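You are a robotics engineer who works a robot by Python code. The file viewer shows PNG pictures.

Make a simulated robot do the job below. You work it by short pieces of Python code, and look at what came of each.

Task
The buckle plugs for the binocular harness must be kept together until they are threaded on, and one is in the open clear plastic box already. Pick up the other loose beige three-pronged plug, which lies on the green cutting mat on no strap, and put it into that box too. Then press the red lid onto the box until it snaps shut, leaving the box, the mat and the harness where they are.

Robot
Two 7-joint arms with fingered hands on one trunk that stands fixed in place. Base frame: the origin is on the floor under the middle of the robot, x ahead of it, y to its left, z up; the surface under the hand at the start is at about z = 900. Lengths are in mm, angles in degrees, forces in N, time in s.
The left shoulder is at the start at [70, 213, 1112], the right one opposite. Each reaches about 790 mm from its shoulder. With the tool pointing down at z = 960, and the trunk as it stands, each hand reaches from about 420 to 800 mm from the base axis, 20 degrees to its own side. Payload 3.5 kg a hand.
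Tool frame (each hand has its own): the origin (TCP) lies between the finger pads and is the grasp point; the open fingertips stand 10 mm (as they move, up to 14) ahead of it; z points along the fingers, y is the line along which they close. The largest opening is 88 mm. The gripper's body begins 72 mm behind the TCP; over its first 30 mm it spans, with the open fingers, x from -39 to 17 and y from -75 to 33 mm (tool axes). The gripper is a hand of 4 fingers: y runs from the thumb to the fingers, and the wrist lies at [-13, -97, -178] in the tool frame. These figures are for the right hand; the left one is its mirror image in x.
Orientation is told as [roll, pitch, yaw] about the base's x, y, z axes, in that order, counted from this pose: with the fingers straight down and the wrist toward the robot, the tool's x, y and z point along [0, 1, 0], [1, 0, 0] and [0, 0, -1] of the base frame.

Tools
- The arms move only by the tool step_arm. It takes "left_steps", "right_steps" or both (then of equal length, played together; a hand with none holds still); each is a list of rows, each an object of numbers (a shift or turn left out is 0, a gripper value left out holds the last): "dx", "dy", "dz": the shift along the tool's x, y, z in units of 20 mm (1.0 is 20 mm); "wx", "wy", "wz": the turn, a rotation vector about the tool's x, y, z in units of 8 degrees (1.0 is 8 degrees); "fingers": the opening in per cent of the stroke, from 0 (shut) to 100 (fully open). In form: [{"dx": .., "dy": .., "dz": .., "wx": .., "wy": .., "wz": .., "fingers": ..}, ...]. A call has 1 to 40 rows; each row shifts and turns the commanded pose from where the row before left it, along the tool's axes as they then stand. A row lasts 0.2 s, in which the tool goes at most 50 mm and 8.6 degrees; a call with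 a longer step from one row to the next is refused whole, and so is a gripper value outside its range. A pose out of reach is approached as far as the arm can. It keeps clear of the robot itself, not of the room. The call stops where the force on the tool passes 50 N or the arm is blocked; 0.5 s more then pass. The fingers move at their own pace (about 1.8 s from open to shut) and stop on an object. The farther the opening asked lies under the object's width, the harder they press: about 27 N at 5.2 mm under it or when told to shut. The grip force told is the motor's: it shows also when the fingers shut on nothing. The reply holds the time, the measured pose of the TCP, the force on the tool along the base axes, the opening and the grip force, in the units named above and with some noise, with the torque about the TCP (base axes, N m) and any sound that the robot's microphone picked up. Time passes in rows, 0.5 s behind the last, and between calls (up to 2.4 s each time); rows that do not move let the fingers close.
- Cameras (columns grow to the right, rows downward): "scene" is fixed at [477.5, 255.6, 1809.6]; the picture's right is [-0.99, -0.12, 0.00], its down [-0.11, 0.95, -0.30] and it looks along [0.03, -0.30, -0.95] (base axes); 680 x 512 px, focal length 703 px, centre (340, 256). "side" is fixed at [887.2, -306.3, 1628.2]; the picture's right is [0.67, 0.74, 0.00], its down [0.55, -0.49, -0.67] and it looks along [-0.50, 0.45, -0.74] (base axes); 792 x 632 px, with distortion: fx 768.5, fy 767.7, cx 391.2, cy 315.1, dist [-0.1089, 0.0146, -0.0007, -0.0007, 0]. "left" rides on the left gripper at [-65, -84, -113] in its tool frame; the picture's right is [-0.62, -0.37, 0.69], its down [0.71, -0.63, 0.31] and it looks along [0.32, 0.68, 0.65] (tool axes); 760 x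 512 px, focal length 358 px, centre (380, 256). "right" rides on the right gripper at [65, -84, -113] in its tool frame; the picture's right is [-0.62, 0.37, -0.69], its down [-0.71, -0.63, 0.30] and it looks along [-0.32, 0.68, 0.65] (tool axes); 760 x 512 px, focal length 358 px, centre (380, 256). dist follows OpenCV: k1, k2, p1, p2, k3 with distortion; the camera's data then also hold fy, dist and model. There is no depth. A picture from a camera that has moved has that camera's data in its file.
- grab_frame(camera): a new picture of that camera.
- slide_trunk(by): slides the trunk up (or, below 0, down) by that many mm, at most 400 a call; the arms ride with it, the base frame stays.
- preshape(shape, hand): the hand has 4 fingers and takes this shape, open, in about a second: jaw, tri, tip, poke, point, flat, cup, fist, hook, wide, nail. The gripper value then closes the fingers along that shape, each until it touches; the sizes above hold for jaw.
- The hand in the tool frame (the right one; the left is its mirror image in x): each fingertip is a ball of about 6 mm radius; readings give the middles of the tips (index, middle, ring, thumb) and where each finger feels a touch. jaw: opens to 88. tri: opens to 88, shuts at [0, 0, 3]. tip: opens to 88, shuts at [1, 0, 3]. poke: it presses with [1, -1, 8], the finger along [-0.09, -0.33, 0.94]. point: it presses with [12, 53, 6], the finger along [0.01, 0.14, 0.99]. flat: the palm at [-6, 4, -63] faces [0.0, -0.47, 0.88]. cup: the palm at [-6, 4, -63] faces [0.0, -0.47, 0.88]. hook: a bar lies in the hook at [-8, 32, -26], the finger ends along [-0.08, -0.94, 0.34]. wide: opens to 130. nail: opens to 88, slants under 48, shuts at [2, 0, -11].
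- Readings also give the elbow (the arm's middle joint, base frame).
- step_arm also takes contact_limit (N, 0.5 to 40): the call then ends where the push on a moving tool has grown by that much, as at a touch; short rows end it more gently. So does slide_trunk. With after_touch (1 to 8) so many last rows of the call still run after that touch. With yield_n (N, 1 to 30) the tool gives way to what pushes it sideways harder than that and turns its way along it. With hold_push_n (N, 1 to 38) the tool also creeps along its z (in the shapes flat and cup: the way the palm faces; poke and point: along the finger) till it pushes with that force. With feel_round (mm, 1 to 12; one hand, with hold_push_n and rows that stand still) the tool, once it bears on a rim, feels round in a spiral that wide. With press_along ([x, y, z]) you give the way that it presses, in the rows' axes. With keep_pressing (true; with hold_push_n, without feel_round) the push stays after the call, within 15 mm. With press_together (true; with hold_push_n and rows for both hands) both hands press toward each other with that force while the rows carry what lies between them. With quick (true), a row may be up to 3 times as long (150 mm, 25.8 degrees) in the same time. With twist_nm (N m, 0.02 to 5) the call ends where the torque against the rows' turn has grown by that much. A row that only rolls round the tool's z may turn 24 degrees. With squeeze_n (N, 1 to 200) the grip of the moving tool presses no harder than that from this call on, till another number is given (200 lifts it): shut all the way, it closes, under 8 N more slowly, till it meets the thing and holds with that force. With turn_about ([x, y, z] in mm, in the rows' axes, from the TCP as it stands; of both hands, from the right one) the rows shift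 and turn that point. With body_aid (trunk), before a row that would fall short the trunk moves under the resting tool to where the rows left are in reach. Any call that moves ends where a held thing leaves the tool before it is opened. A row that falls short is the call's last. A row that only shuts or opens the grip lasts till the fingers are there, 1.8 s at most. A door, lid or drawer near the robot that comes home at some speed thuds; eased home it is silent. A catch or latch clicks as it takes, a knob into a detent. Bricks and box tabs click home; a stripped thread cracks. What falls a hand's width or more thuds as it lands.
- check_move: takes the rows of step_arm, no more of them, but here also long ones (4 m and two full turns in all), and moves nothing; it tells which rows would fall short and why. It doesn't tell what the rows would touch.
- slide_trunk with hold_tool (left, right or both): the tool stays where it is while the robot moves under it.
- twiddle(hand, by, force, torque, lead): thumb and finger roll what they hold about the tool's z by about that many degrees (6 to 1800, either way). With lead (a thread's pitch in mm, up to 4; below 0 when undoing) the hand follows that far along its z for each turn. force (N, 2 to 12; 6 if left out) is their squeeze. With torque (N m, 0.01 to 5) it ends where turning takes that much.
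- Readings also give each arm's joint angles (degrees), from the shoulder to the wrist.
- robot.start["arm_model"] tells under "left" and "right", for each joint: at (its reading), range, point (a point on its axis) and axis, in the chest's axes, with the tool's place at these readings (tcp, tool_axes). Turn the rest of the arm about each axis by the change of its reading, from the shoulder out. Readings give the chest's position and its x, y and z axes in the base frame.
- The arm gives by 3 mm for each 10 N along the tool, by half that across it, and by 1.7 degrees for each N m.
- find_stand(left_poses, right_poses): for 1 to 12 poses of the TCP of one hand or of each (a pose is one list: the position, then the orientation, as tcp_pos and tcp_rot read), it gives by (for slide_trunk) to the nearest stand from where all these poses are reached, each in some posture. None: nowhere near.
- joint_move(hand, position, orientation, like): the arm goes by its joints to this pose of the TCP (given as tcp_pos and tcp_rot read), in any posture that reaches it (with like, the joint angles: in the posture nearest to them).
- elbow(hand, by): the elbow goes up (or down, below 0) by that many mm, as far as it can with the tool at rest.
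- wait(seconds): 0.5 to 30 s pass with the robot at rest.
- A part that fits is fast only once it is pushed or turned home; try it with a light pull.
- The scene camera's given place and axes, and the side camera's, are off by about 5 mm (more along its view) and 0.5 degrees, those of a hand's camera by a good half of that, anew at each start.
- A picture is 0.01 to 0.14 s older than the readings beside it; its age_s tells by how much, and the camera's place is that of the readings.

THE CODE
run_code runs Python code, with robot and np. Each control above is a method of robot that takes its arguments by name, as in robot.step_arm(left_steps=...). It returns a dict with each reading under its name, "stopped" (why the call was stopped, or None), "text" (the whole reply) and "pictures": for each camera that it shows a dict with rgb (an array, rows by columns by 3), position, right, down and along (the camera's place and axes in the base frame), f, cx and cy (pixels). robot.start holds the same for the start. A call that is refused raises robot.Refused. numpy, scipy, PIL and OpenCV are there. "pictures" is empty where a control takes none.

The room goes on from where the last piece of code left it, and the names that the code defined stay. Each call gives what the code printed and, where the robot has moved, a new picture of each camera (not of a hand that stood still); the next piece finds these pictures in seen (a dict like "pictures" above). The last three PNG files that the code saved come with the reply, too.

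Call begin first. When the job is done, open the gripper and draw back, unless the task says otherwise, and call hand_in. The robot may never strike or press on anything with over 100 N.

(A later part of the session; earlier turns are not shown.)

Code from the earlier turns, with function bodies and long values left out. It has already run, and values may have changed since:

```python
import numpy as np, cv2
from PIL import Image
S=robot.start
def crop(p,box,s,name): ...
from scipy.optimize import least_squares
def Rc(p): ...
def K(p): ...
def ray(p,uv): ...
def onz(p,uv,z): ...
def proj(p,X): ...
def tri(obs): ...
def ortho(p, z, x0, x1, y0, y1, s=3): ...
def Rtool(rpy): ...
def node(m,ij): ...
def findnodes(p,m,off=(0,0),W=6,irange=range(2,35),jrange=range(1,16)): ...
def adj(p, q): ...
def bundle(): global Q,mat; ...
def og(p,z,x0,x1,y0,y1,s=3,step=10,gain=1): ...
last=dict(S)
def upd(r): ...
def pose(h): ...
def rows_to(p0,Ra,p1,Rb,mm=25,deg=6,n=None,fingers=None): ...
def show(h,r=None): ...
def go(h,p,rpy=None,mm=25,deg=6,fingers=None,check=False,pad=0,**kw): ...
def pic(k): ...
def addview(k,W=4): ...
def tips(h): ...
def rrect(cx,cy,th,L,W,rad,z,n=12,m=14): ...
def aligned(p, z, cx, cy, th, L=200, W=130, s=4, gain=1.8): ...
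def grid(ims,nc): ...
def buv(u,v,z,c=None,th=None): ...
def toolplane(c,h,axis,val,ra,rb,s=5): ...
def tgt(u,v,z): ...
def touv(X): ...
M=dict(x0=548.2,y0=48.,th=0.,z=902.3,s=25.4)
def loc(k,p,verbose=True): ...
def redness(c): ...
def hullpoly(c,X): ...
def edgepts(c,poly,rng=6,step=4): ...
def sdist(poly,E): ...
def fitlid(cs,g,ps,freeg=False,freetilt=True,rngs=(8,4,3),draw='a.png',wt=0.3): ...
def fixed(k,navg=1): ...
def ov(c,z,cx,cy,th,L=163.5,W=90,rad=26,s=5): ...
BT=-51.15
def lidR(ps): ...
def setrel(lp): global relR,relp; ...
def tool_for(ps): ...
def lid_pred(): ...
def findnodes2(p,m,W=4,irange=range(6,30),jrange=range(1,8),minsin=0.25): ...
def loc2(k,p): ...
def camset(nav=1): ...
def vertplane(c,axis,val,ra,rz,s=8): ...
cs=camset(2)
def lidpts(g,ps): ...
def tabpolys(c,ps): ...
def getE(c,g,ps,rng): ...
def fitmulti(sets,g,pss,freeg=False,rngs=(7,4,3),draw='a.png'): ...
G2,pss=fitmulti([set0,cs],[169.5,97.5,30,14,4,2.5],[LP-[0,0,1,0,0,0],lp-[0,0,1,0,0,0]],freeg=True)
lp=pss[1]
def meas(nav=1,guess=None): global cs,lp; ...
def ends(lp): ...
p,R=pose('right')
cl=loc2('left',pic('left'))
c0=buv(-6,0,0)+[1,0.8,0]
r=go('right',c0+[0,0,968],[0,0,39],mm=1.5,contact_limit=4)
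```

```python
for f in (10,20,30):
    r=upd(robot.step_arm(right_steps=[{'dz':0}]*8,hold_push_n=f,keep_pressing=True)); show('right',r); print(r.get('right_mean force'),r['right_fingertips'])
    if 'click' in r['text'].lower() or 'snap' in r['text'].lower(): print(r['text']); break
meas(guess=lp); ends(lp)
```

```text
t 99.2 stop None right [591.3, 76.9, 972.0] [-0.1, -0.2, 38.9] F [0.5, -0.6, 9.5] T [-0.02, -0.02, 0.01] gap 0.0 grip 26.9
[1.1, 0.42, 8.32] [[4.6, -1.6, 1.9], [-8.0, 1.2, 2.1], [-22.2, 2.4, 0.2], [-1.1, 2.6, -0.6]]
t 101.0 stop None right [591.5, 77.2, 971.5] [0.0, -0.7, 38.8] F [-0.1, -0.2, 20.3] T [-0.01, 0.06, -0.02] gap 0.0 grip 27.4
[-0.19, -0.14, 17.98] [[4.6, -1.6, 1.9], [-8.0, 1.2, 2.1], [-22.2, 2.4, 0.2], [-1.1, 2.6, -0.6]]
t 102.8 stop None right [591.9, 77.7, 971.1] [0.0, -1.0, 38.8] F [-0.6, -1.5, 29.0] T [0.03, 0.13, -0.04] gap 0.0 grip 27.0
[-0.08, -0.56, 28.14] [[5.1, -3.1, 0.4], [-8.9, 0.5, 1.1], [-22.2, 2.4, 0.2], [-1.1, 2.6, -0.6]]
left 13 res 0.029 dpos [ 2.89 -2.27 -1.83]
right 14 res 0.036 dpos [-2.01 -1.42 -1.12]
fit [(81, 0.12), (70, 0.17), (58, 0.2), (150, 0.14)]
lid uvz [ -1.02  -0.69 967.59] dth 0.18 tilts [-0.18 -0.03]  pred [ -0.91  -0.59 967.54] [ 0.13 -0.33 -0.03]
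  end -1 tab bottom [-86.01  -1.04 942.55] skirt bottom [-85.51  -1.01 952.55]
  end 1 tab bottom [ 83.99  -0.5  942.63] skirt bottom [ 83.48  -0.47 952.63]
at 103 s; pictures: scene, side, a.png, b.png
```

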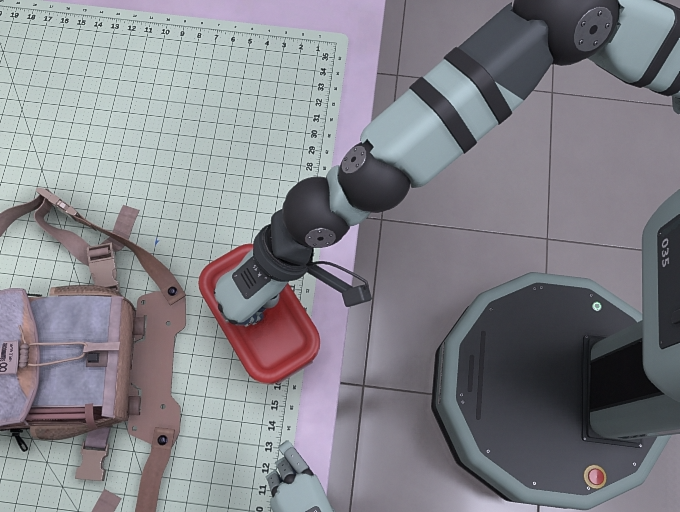

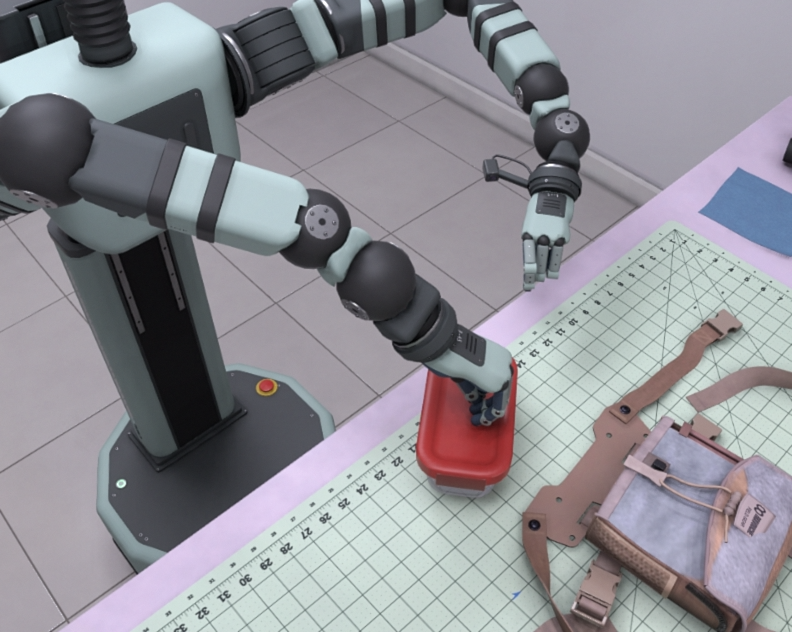

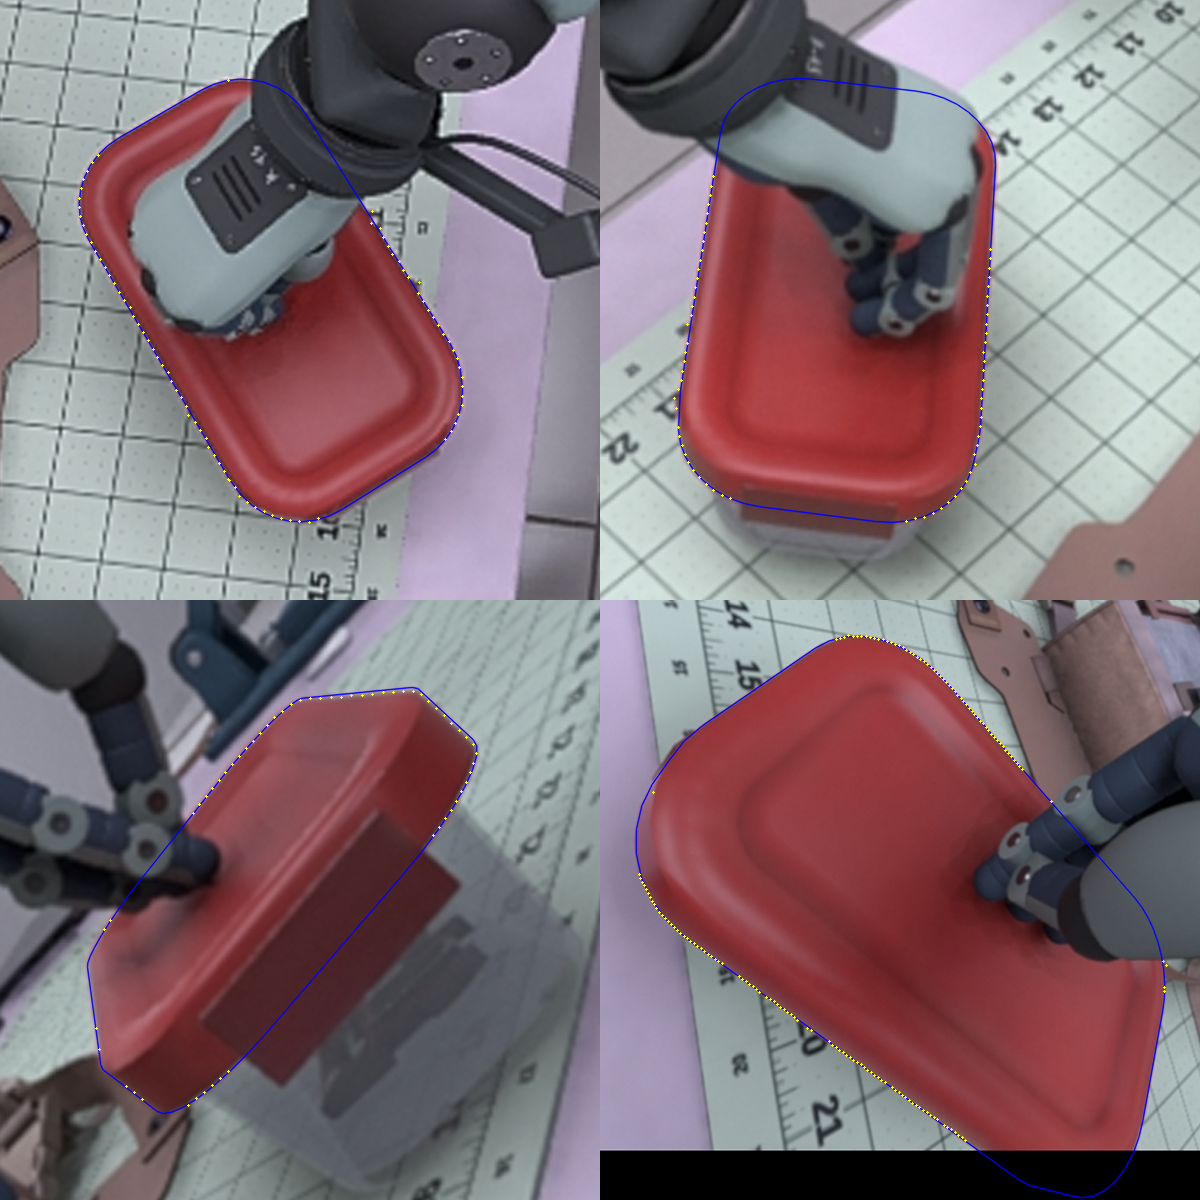

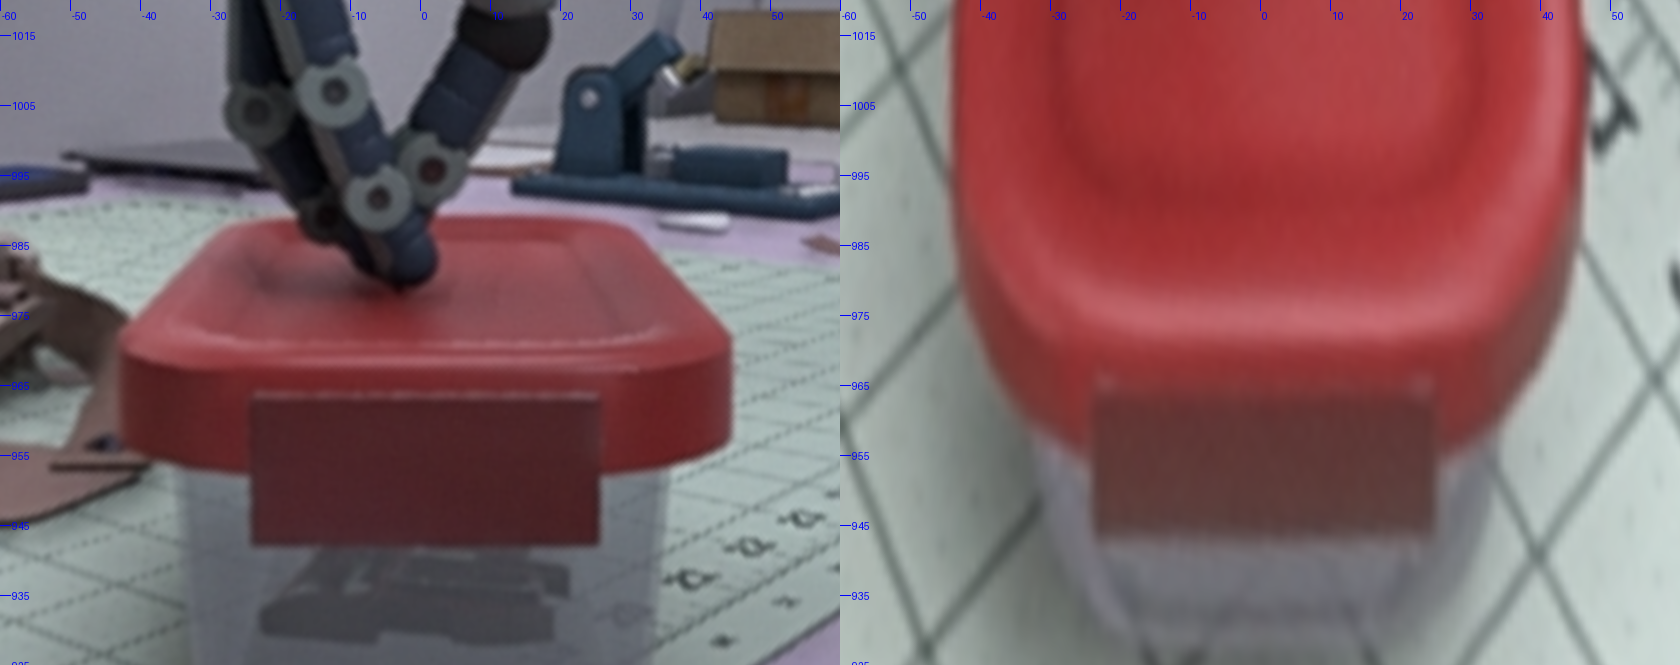

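```python
r=upd(robot.step_arm(right_steps=[{'dz':0}]*10,hold_push_n=38,keep_pressing=True)); print(r['text'])
meas(guess=lp); ends(lp)
```

```text
t: 105.0
left_tcp_pos: [516.4, 248.9, 968.4]
left_tcp_rot: [-0.2, -30.1, -55.1]
left_force: [-0.5, -0.5, -0.4]
left_mean force: [0.2, 0.06, -0.25]
left_wrist_torque: [0.03, 0.01, -0.02]
left_finger_gap: 41.7
left_grip_force: 0.0
left_shape: nail
left_fingertips: [[-0.4, 26.6, -10.9], [6.4, -3.8, -39.3], [21.5, -5.9, -47.2], [-0.6, -27.2, -12.4]]
left_joint angles: [127.7, 73.8, 39.7, 104.5, 7.1, -28.2, -95.2]
left_elbow: [162.9, 491.7, 1153.2]
right_tcp_pos: [592.5, 79.3, 972.6]
right_tcp_rot: [0.0, -1.4, 38.7]
right_force: [-1.0, -2.2, 37.6]
right_mean force: [-1.06, -1.57, 37.0]
right_still pressing with: 38
right_wrist_torque: [0.01, 0.11, -0.02]
right_finger_gap: 0.0
right_grip_force: 27.0
right_shape: jaw
right_fingertips: [[5.1, -3.1, 0.4], [-8.9, 0.5, 1.1], [-22.2, 2.4, 0.2], [-1.1, 2.6, -0.6]]
right_joint angles: [125.5, -4.7, 43.0, 73.4, 20.8, -17.2, -32.0]
right_elbow: [319.4, -168.7, 1261.6]
right joints allow a turn about the tool's z of: [40.0, -60.0]
trunk travel left (down, up): [-675.0, 165.0]
chest position: [-2.7, 1.5, 1112.8]
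chest axes: [[1.0, 0.0, 0.0024], [0.0, 1.0, -0.0007], [-0.0024, 0.0007, 1.0]]
left 14 res 0.054 dpos [ 1.03 -0.66 -0.41]
right 16 res 0.049 dpos [-1.36 -0.25 -0.65]
fit [(82, 0.11), (69, 0.17), (59, 0.16), (149, 0.13)]
lid uvz [ -1.04  -0.66 967.62] dth 0.19 tilts [-0.24 -0.04]  pred [ -1.02  -0.69 967.59] [ 0.18 -0.18 -0.03]
  end -1 tab bottom [-86.02  -1.04 942.56] skirt bottom [-85.53  -1.   952.56]
  end 1 tab bottom [ 83.97  -0.48 942.69] skirt bottom [ 83.47  -0.44 952.68]
at 105 s; pictures: scene, side, a.png, b.png
```

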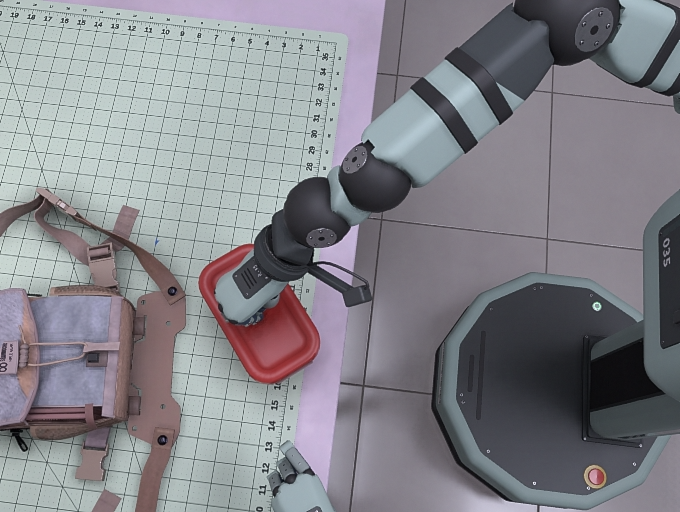

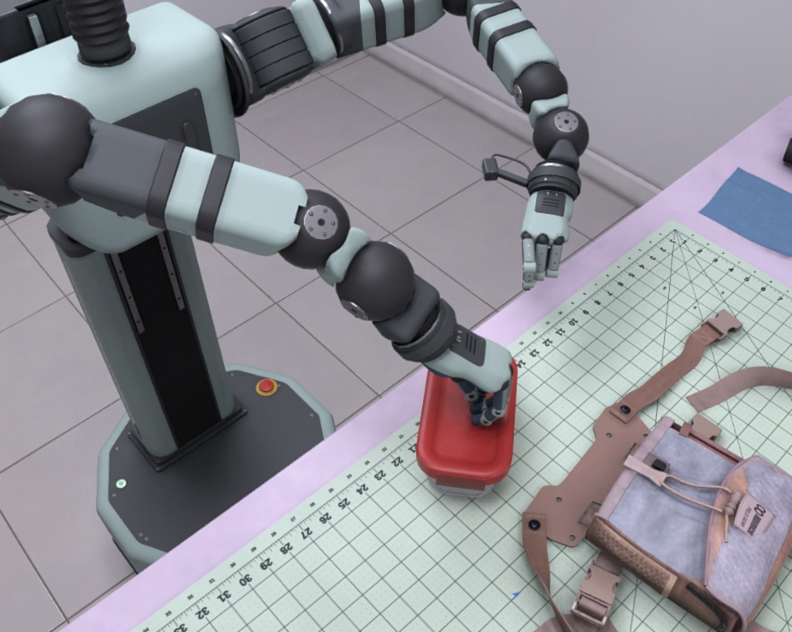

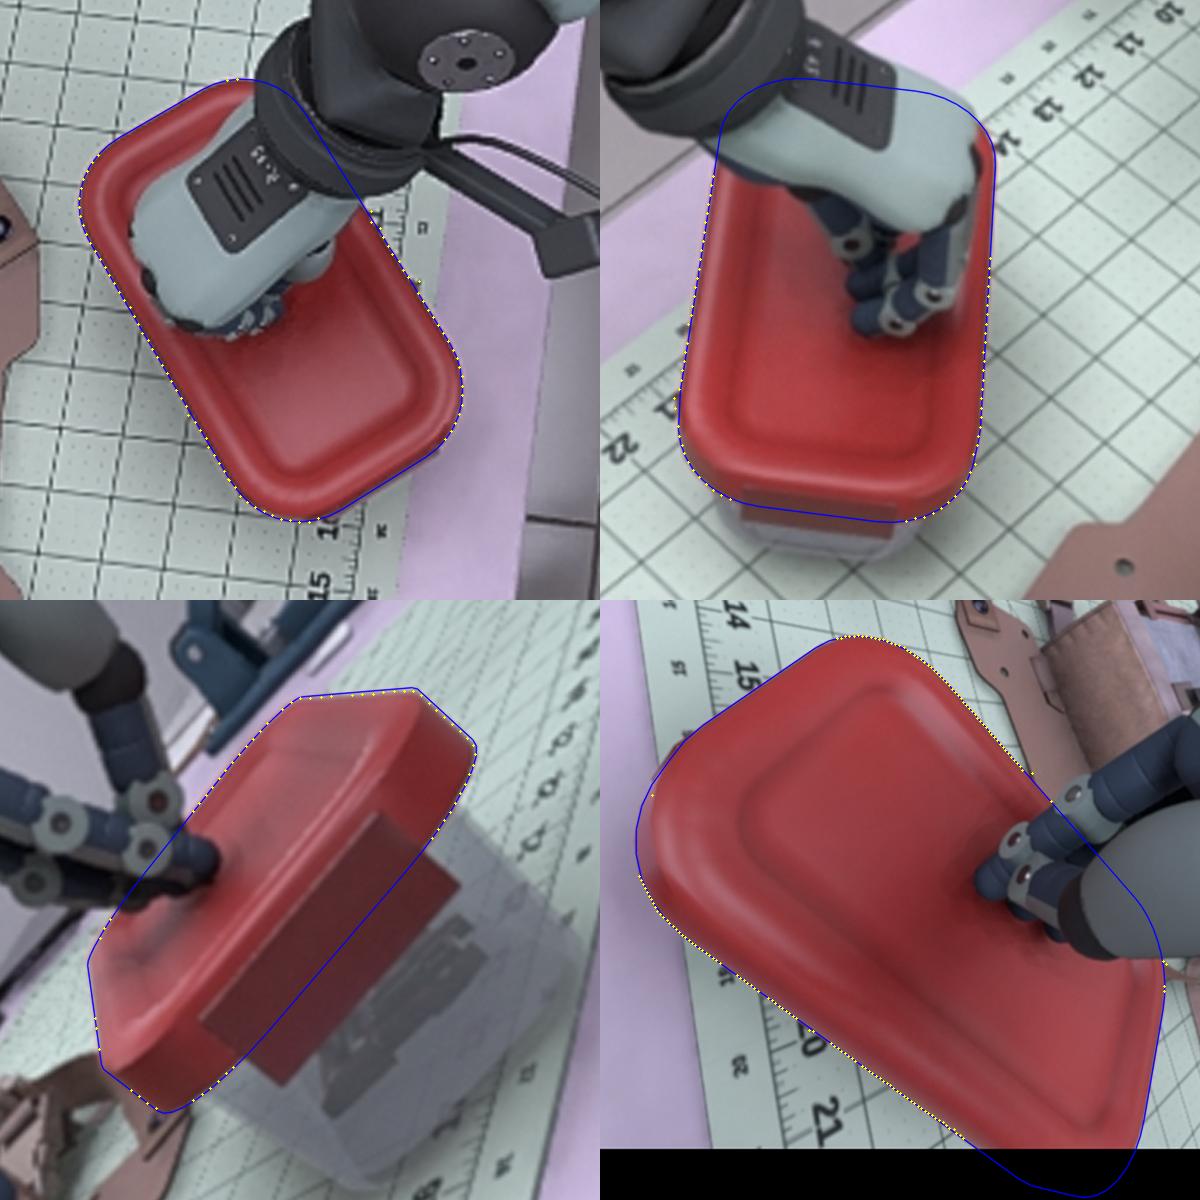

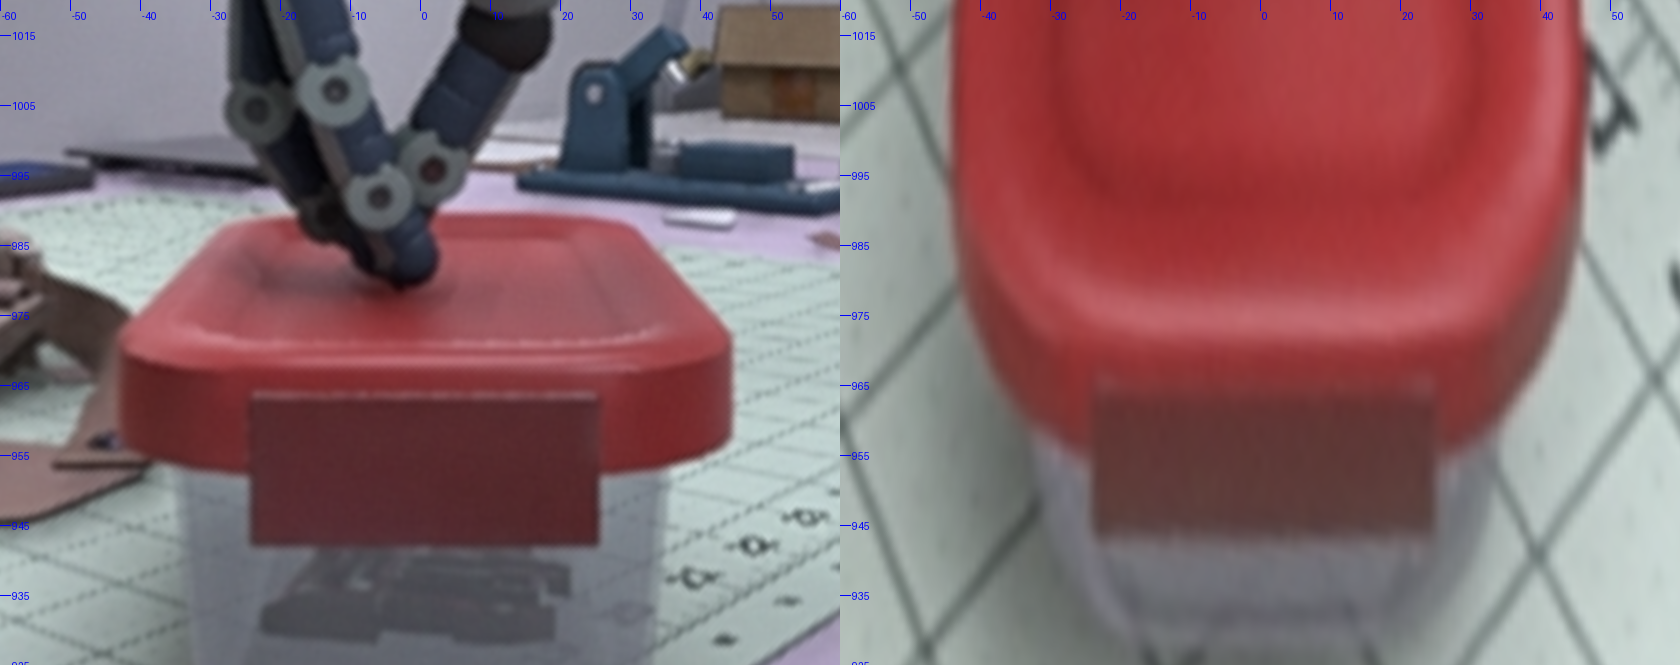

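```python
log=[]
def upd(r):
    last.update({k:v for k,v in r.items() if k!='pictures'}); log.append(r['text'])
    extra=[k for k in r if k not in S and not any(w in k for w in('mean force','touch','joints allow','still pressing'))]
    if extra: print('EXTRA',{k:r[k] for k in extra})
    return r
r=upd(robot.step_arm(right_steps=[{'dz':0}]*6,hold_push_n=3)); show('right',r)
p,R=pose('right'); r=go('right',p+[0,0,14],[0,0,39],mm=4)
def press_at(u,v=0,forces=(15,26,38)):
    c0=buv(u-4,v,0)+[0.3,0.3,0]
    go('right',c0+[0,0,986],[0,0,39],mm=10,pad=1)
    go('right',c0+[0,0,964],[0,0,39],mm=1.5,contact_limit=4)
    print(touv(tips('right')))
    for f in forces:
        r=upd(robot.step_arm(right_steps=[{'dz':0}]*8,hold_push_n=f,keep_pressing=True)); show('right',r)
        if 'click' in r['text'].lower() or 'snap' in r['text'].lower(): print(r['text']); break
press_at(48)
meas(guess=lp); ends(lp)
```

```text
t 106.5 stop None right [589.7, 75.9, 973.3] [0.0, 0.1, 39.1] F [0.5, 1.2, 2.4] T [0.0, -0.01, -0.03] gap 0.0 grip 27.1
t 107.7 stop None right [589.8, 76.6, 984.8] [0.0, 0.2, 39.1] F [-0.1, -0.3, 0.3] T [0.03, 0.01, -0.01] gap 0.0 grip 26.7
t 109.4 stop None right [620.3, 36.9, 986.6] [0.0, 0.2, 39.1] F [-0.7, -0.3, 0.0] T [0.03, 0.0, -0.01] gap 0.0 grip 26.6
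EXTRA {'stopped in row 12 (right hand)': "the force on the tool changed by as much as was asked; the commanded pose now lies on the row's line, as far along as the tool got"}
t 112.3 stop stopped in row 12 (right hand): the force on the tool changed by as much as was asked; the commanded pose now lies on the row's line, as far along as the tool got right [621.5, 38.6, 974.4] [-0.3, 0.0, 39.0] F [-0.4, 0.2, 0.5] T [-0.01, -0.03, 0.02] gap 0.0 grip 27.0
   > right_touch: [-, -, [-24.3, 1.2, 5.5], -]
[[ 38.31   0.18 972.57]
 [ 52.61   2.32 972.05]
 [ 66.29   3.15 974.62]
 [ 44.78   4.7  976.11]]
t 114.1 stop None right [623.2, 38.1, 973.5] [-0.7, -0.8, 39.2] F [2.5, 0.2, 15.1] T [-0.18, -0.15, 0.06] gap 0.0 grip 27.3
   > right_touch: [-, -, [-24.7, -1.5, 5.2], -]
t 115.9 stop None right [624.1, 38.4, 972.8] [-0.6, -1.2, 39.0] F [-0.2, -0.1, 24.7] T [-0.19, -0.07, 0.02] gap 0.0 grip 27.5
   > right_touch: [-, -, [-25.3, -2.4, 4.1], -]
t 117.7 stop None right [622.9, 38.2, 972.2] [-0.7, -1.8, 38.8] F [0.9, -0.2, 38.7] T [-0.2, -0.03, 0.05] gap 0.0 grip 27.5
   > right_touch: [-, -, [-25.6, -2.4, 4.9], -]
left 13 res 0.023 dpos [ 1.57 -0.24 -0.49]
right 20 res 0.051 dpos [-0.81 -0.58 -1.07]
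fit [(86, 0.63), (68, 0.61), (64, 0.16), (221, 0.13)]
lid uvz [ -0.7   -1.19 967.65] dth -0.18 tilts [-0.14  0.12]  pred [ -1.04  -0.66 967.62] [ 0.19 -0.24 -0.04]
  end -1 tab bottom [-85.75  -0.99 942.82] skirt bottom [-85.23  -0.96 952.82]
  end 1 tab bottom [ 84.25  -1.51 942.47] skirt bottom [ 83.77  -1.48 952.47]
at 118 s; pictures: scene, right, side, a.png, b.png
```

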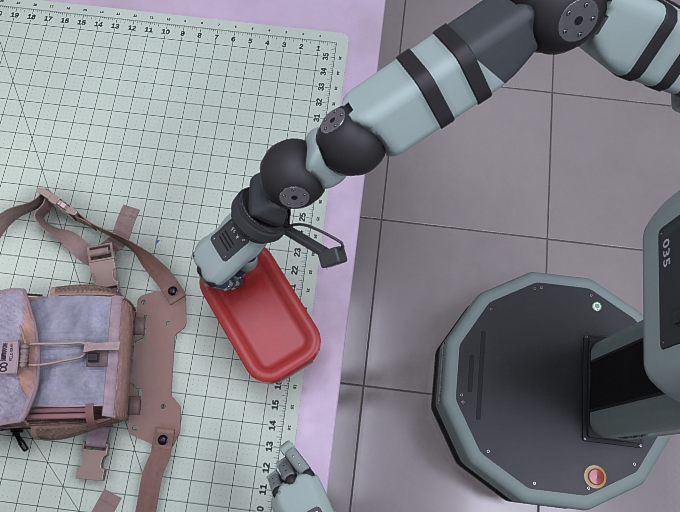

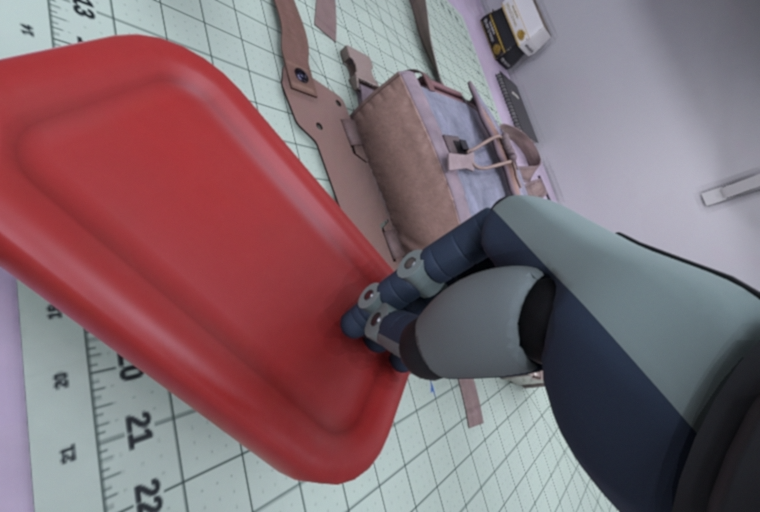

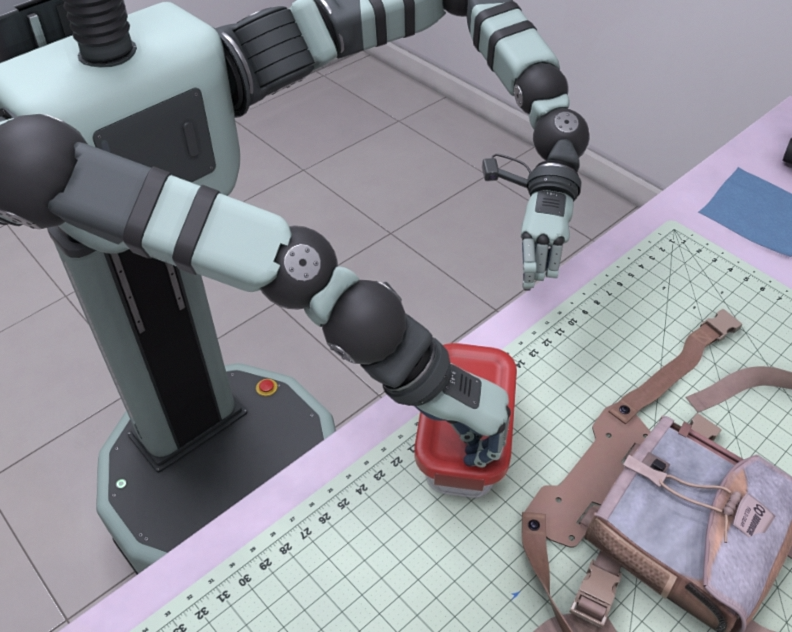

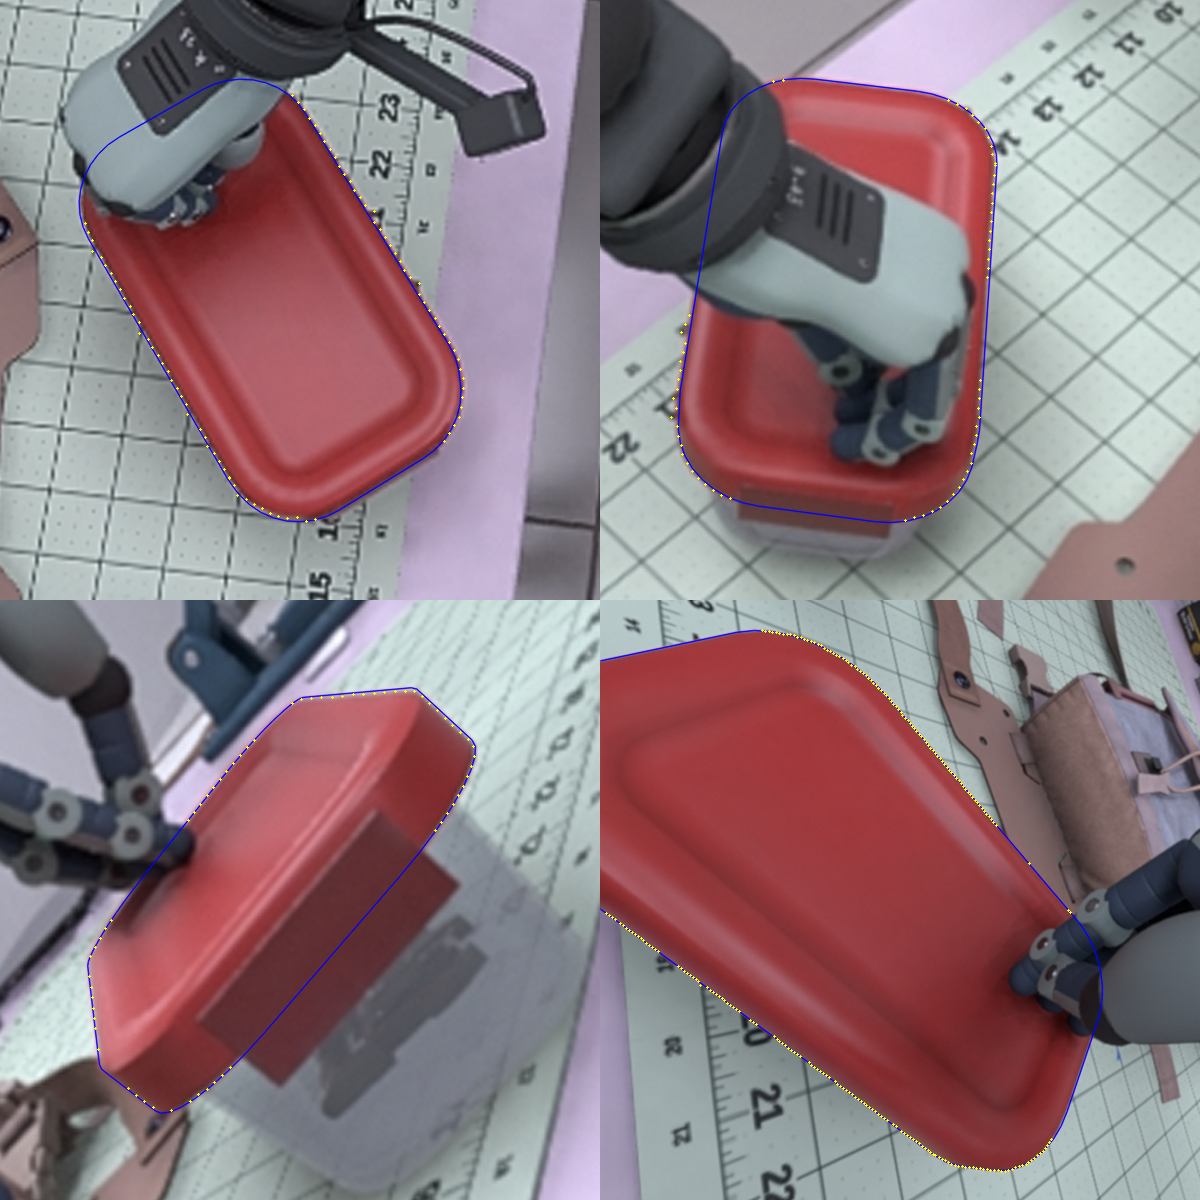

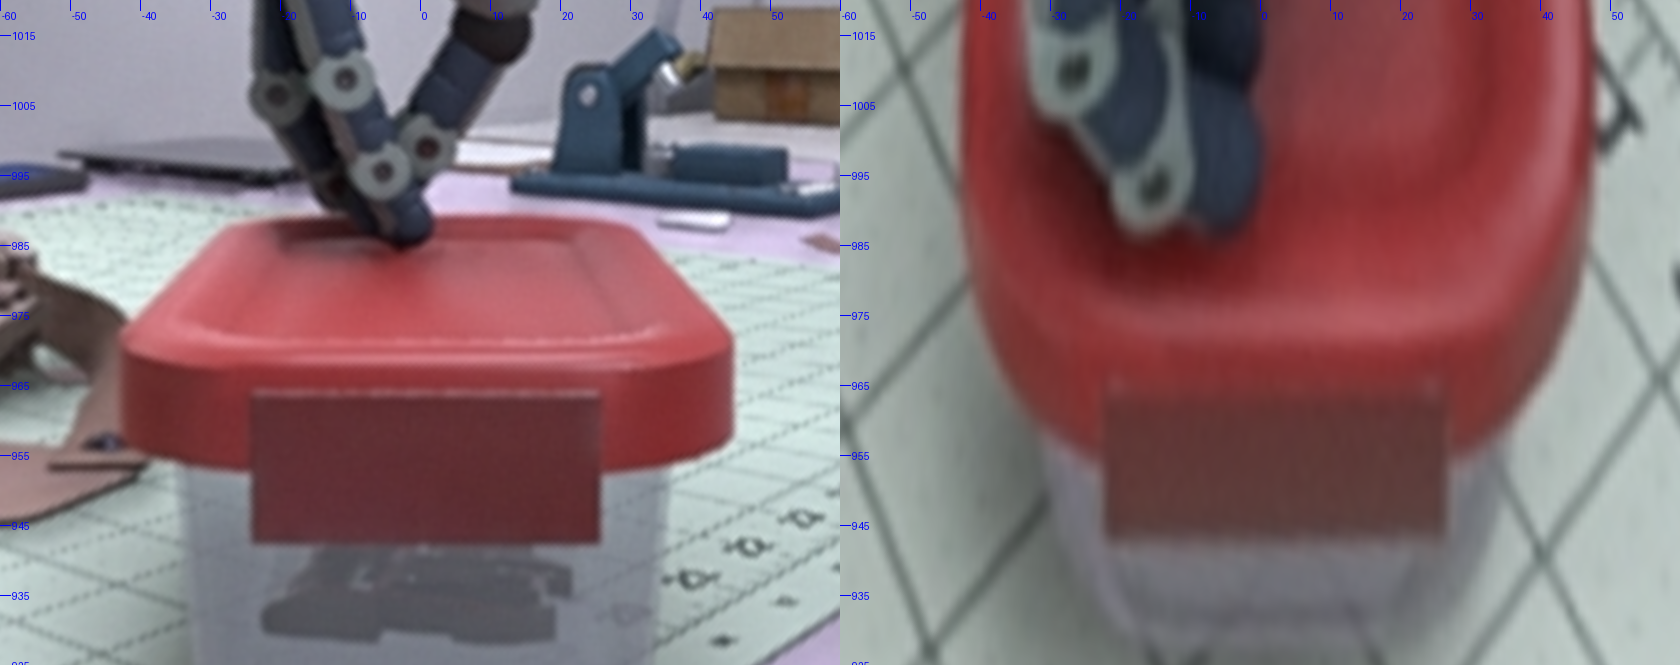

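```python
r=upd(robot.step_arm(right_steps=[{'dz':0}]*8,hold_push_n=3)); show('right',r)
p,R=pose('right'); r=go('right',p+[0,0,40],[0,0,39],mm=5,pad=2)
def matcheck():
    for k in('scene','side'):
        c=fixed(k); n=findnodes(c,M,W=4); d=np.array([onz(c,q[2:],M['z']) for q in n])-node(M,n[:,:2])
        print(k,len(n),'mat shift',np.median(d,0), 'near',np.median(d[(abs(n[:,0]-20)<6)&(n[:,1]<7)],0))
matcheck()
meas(guess=lp); ends(lp)
print(set(l.split(':')[0] for t in log for l in t.split('\n')))
```

```text
t 119.5 stop None right [620.7, 37.8, 974.5] [-0.1, -0.1, 38.9] F [1.8, -0.5, 3.7] T [-0.03, -0.05, 0.02] gap 0.0 grip 26.8
   > right_touch: [-, -, [-25.0, -0.8, 5.9], -]
t 121.7 stop None right [621.9, 37.7, 1011.0] [0.0, 0.0, 38.9] F [-0.6, 1.3, 0.8] T [0.02, -0.04, 0.01] gap 0.0 grip 26.9
scene 178 mat shift [-1.   -0.52  0.  ] near [-1.09 -0.56  0.  ]
side 135 mat shift [-1.09 -0.55  0.  ] near [-1.04 -0.53  0.  ]
left 15 res 0.025 dpos [ 3.03 -0.64 -0.39]
right 50 res 0.044 dpos [-0.18 -0.63 -0.94]
fit [(94, 1.02), (65, 1.16), (69, 0.2), (217, 0.14)]
lid uvz [ -1.02  -1.24 967.6 ] dth -0.36 tilts [-0.29 -0.01]  pred [ -0.7   -1.19 967.65] [-0.18 -0.14  0.12]
  end -1 tab bottom [-86.02  -0.84 942.58] skirt bottom [-85.52  -0.79 952.58]
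  end 1 tab bottom [ 83.98  -1.9  942.62] skirt bottom [ 83.48  -1.85 952.62]
{'right_grip_force', 'right_finger_gap', 'right_mean force', 'right_elbow', 'right_fingertips', 'left_grip_force', 'trunk travel left (down, up)', 'left_tcp_rot', 'right_touch', 'right_tcp_pos', 'left_shape', 'right_shape', 'left_wrist_torque', 'right_tcp_rot', 'left_mean force', "right joints allow a turn about the tool's z of", 'left_fingertips', 'left_force', 'left_finger_gap', 'right_wrist_torque', 'right_still pressing with', 'stopped in row 12 (right hand)', 'right_force', 'left_tcp_pos', 'chest position', 't', 'left_elbow', 'chest axes', 'left_joint angles', 'right_joint angles'}
at 122 s; pictures: scene, right, left, side, a.png, b.png
```

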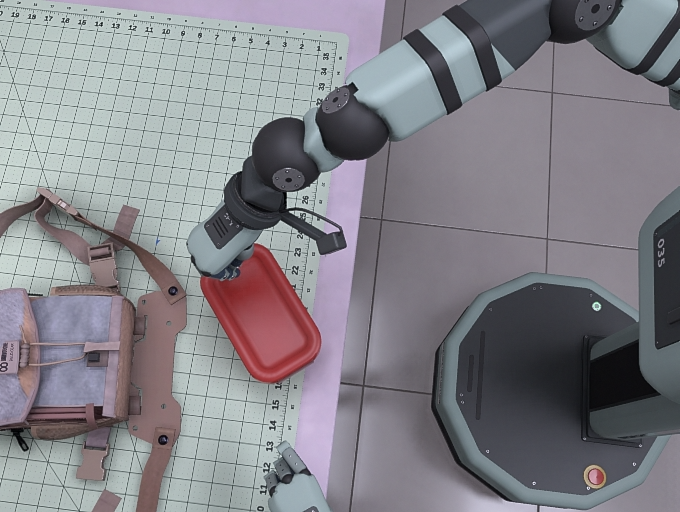

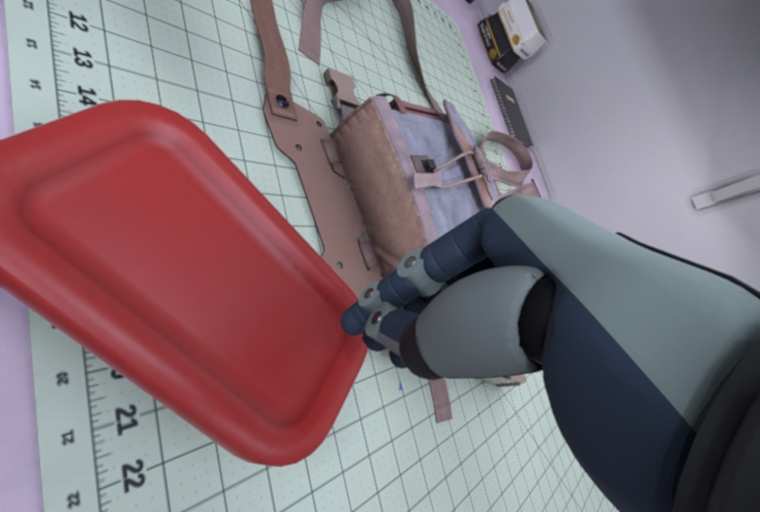

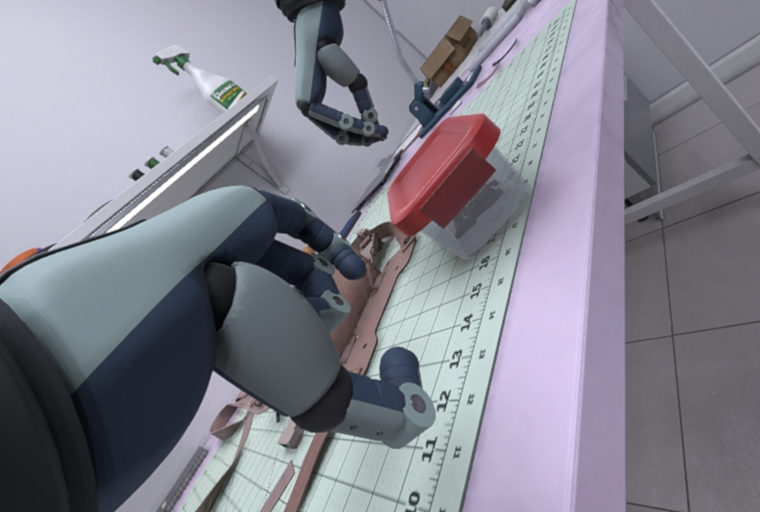

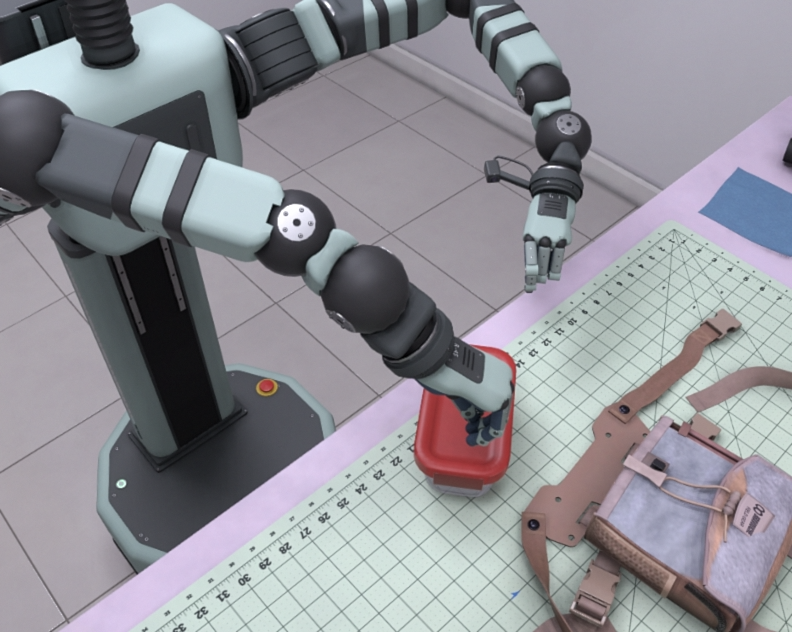

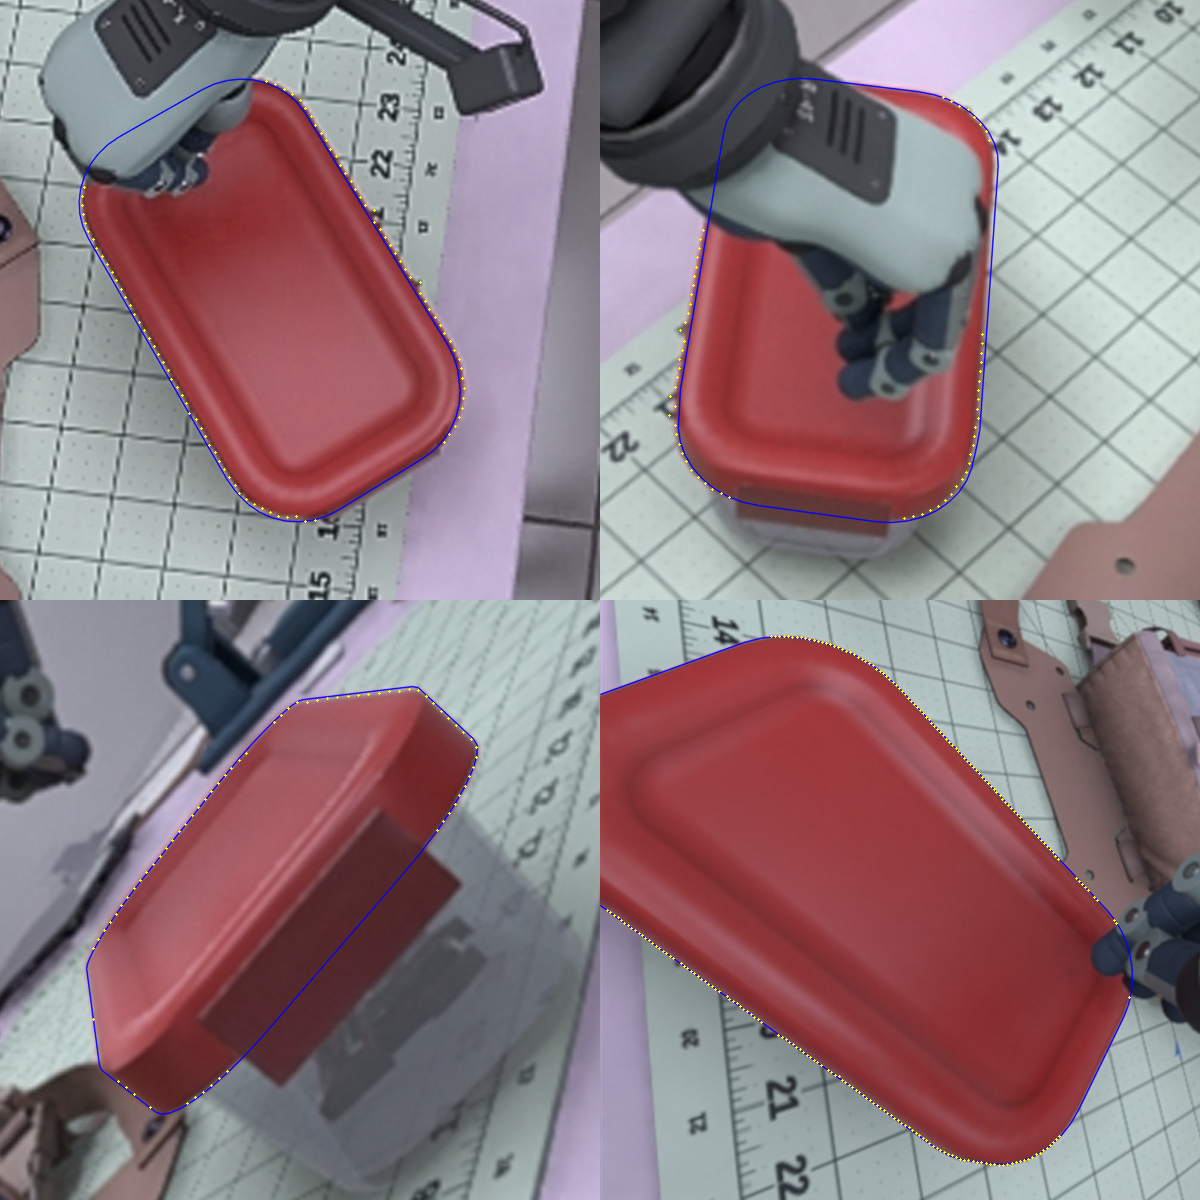

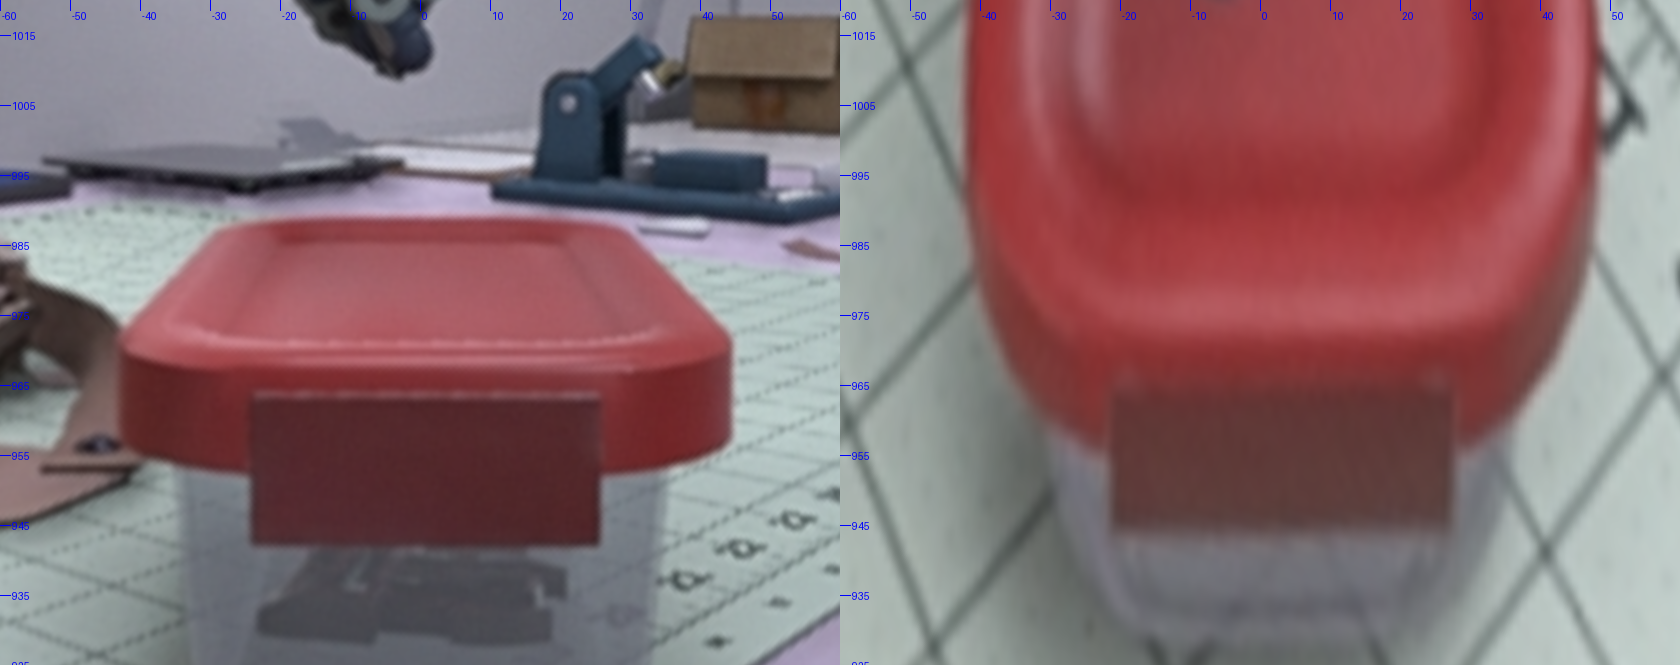

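```python
def fixedm(k,nav=1):
    c=fixed(k,nav); n=findnodes(c,M,W=4)
    f=lambda q: np.r_[(proj(adj(c,q),node(M,n[:,:2]))-n[:,2:]).ravel()/0.1,q/np.array([3,3,3,.3,.3,.3])]
    return adj(c,least_squares(f,np.zeros(6),loss='soft_l1').x)
def camset(nav=1):
    return [fixedm('scene',nav),fixedm('side',nav),loc2('left',pic('left')),loc('right',pic('right'))]
def meas(nav=1,guess=None,draw=None):
    global cs,lp
    cs=camset(nav); g0=lid_pred() if guess is None else guess
    _,pss=fitmulti([cs],G2,[g0],draw=draw); lp=pss[0]
    print('lid uvz',touv(lp[:3])[0],'dth',round(lp[3]-BT,2),'tilts',lp[4:])
    grid([vertplane(cs[2],'u',-83,(-60,60),(895,1000),7),vertplane(cs[1],'u',84,(-60,60),(895,1000),7)],2).save('b.png')
    return lp
r=go('right',[588.8,74.3,1015],[0,0,38.5],mm=10)
r=upd(robot.preshape(shape='wide',hand='right'))
r=upd(robot.step_arm(right_steps=[{'fingers':88},{'dz':0}])); show('right',r)
r=go('right',[588.6,73.8,975],[0,0,38.5],mm=8,contact_limit=3,pad=1)
r=go('right',[588.6,73.8,960],[0,0,38.5],mm=4,contact_limit=3,pad=2)
r=upd(robot.step_arm(right_steps=[{'fingers':81},{'dz':0}]))
r=upd(robot.step_arm(right_steps=[{'fingers':0}]+[{'dz':0}]*5,squeeze_n=7)); show('right',r)
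r=upd(robot.step_arm(right_steps=[{'dz':0}]*3,squeeze_n=12)); show('right',r)
meas(guess=lp); before=vertplane(cs[2],'u',-83,(-60,60),(895,1000),7)
r=upd(robot.step_arm(right_steps=[{'dz':-0.075}]*5+[{'dz':0}]*3)); show('right',r); print(r['right_mean force'])
meas(guess=lp+[0,0,5,0,0,0]); after=vertplane(cs[2],'u',-83,(-60,60),(895,1000),7)
grid([before,after],2).save('a.png')
```

```text
t 123.3 stop None right [588.5, 73.8, 1016.2] [-0.1, 0.0, 38.5] F [-0.7, 0.3, 0.7] T [0.01, 0.02, 0.02] gap 0.0 grip 26.7
t 126.0 stop None right [588.6, 73.5, 1016.1] [0.0, 0.0, 38.5] F [-0.4, 0.2, -0.2] T [0.0, -0.01, -0.03] gap 112.3 grip 0.0
t 128.1 stop None right [588.1, 74.8, 974.4] [0.0, 0.0, 38.5] F [-1.3, 0.4, -0.8] T [0.0, 0.0, -0.01] gap 114.6 grip 0.0
t 129.6 stop None right [587.3, 72.8, 961.5] [0.0, 0.0, 38.5] F [0.7, -0.1, 0.9] T [0.02, 0.0, -0.03] gap 114.6 grip 0.1
EXTRA {'stopped in row 2 (right hand)': 'the held thing left the tool; the commanded pose is now the measured one'}
t 133.2 stop None right [588.1, 72.3, 960.1] [-0.1, -0.1, 38.5] F [0.3, -0.5, 1.1] T [0.01, -0.02, -0.03] gap 97.2 grip 7.3
   > right_touch: [[5.3, 50.2, -8.2], [-8.6, 50.6, 0.4], [-23.2, 50.2, -4.9], [0.3, -48.0, -7.5]]
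t 133.9 stop None right [588.0, 72.2, 960.2] [-0.1, 0.0, 38.5] F [-0.4, -1.2, 2.1] T [-0.01, -0.04, 0.03] gap 97.7 grip 12.0
   > right_touch: [[5.5, 50.2, -7.7], [-9.2, 50.7, 1.1], [-23.0, 50.6, -3.6], [0.9, -47.3, -7.5]]
left 12 res 0.037 dpos [ 3.13 -0.54 -0.34]
right 10 res 0.024 dpos [ 0.07 -0.25 -0.65]
fit [(62, 0.13), (58, 0.15), (55, 0.14), (136, 0.14)]
lid uvz [ -1.34   1.05 967.67] dth -0.55 tilts [-0.14 -0.02]
t 135.6 stop None right [588.0, 73.3, 966.0] [0.0, 0.0, 38.5] F [-0.1, 0.2, -1.9] T [0.02, -0.02, 0.0] gap 96.8 grip 11.9
   > right_touch: [[4.6, 50.4, -6.9], [-9.6, 49.9, 1.3], [-22.8, 50.7, -3.6], [-0.3, -48.4, -6.9]]
[0.02, 0.32, -0.95]
left 14 res 0.039 dpos [ 2.93 -0.65 -0.39]
right 12 res 0.029 dpos [-0.42  0.71  0.53]
fit [(61, 0.18), (57, 0.15), (37, 0.2), (128, 0.15)]
lid uvz [ -1.53   1.5  973.21] dth -0.78 tilts [0.18 0.2 ]
at 136 s; pictures: scene, right, side, b.png, a.png
```

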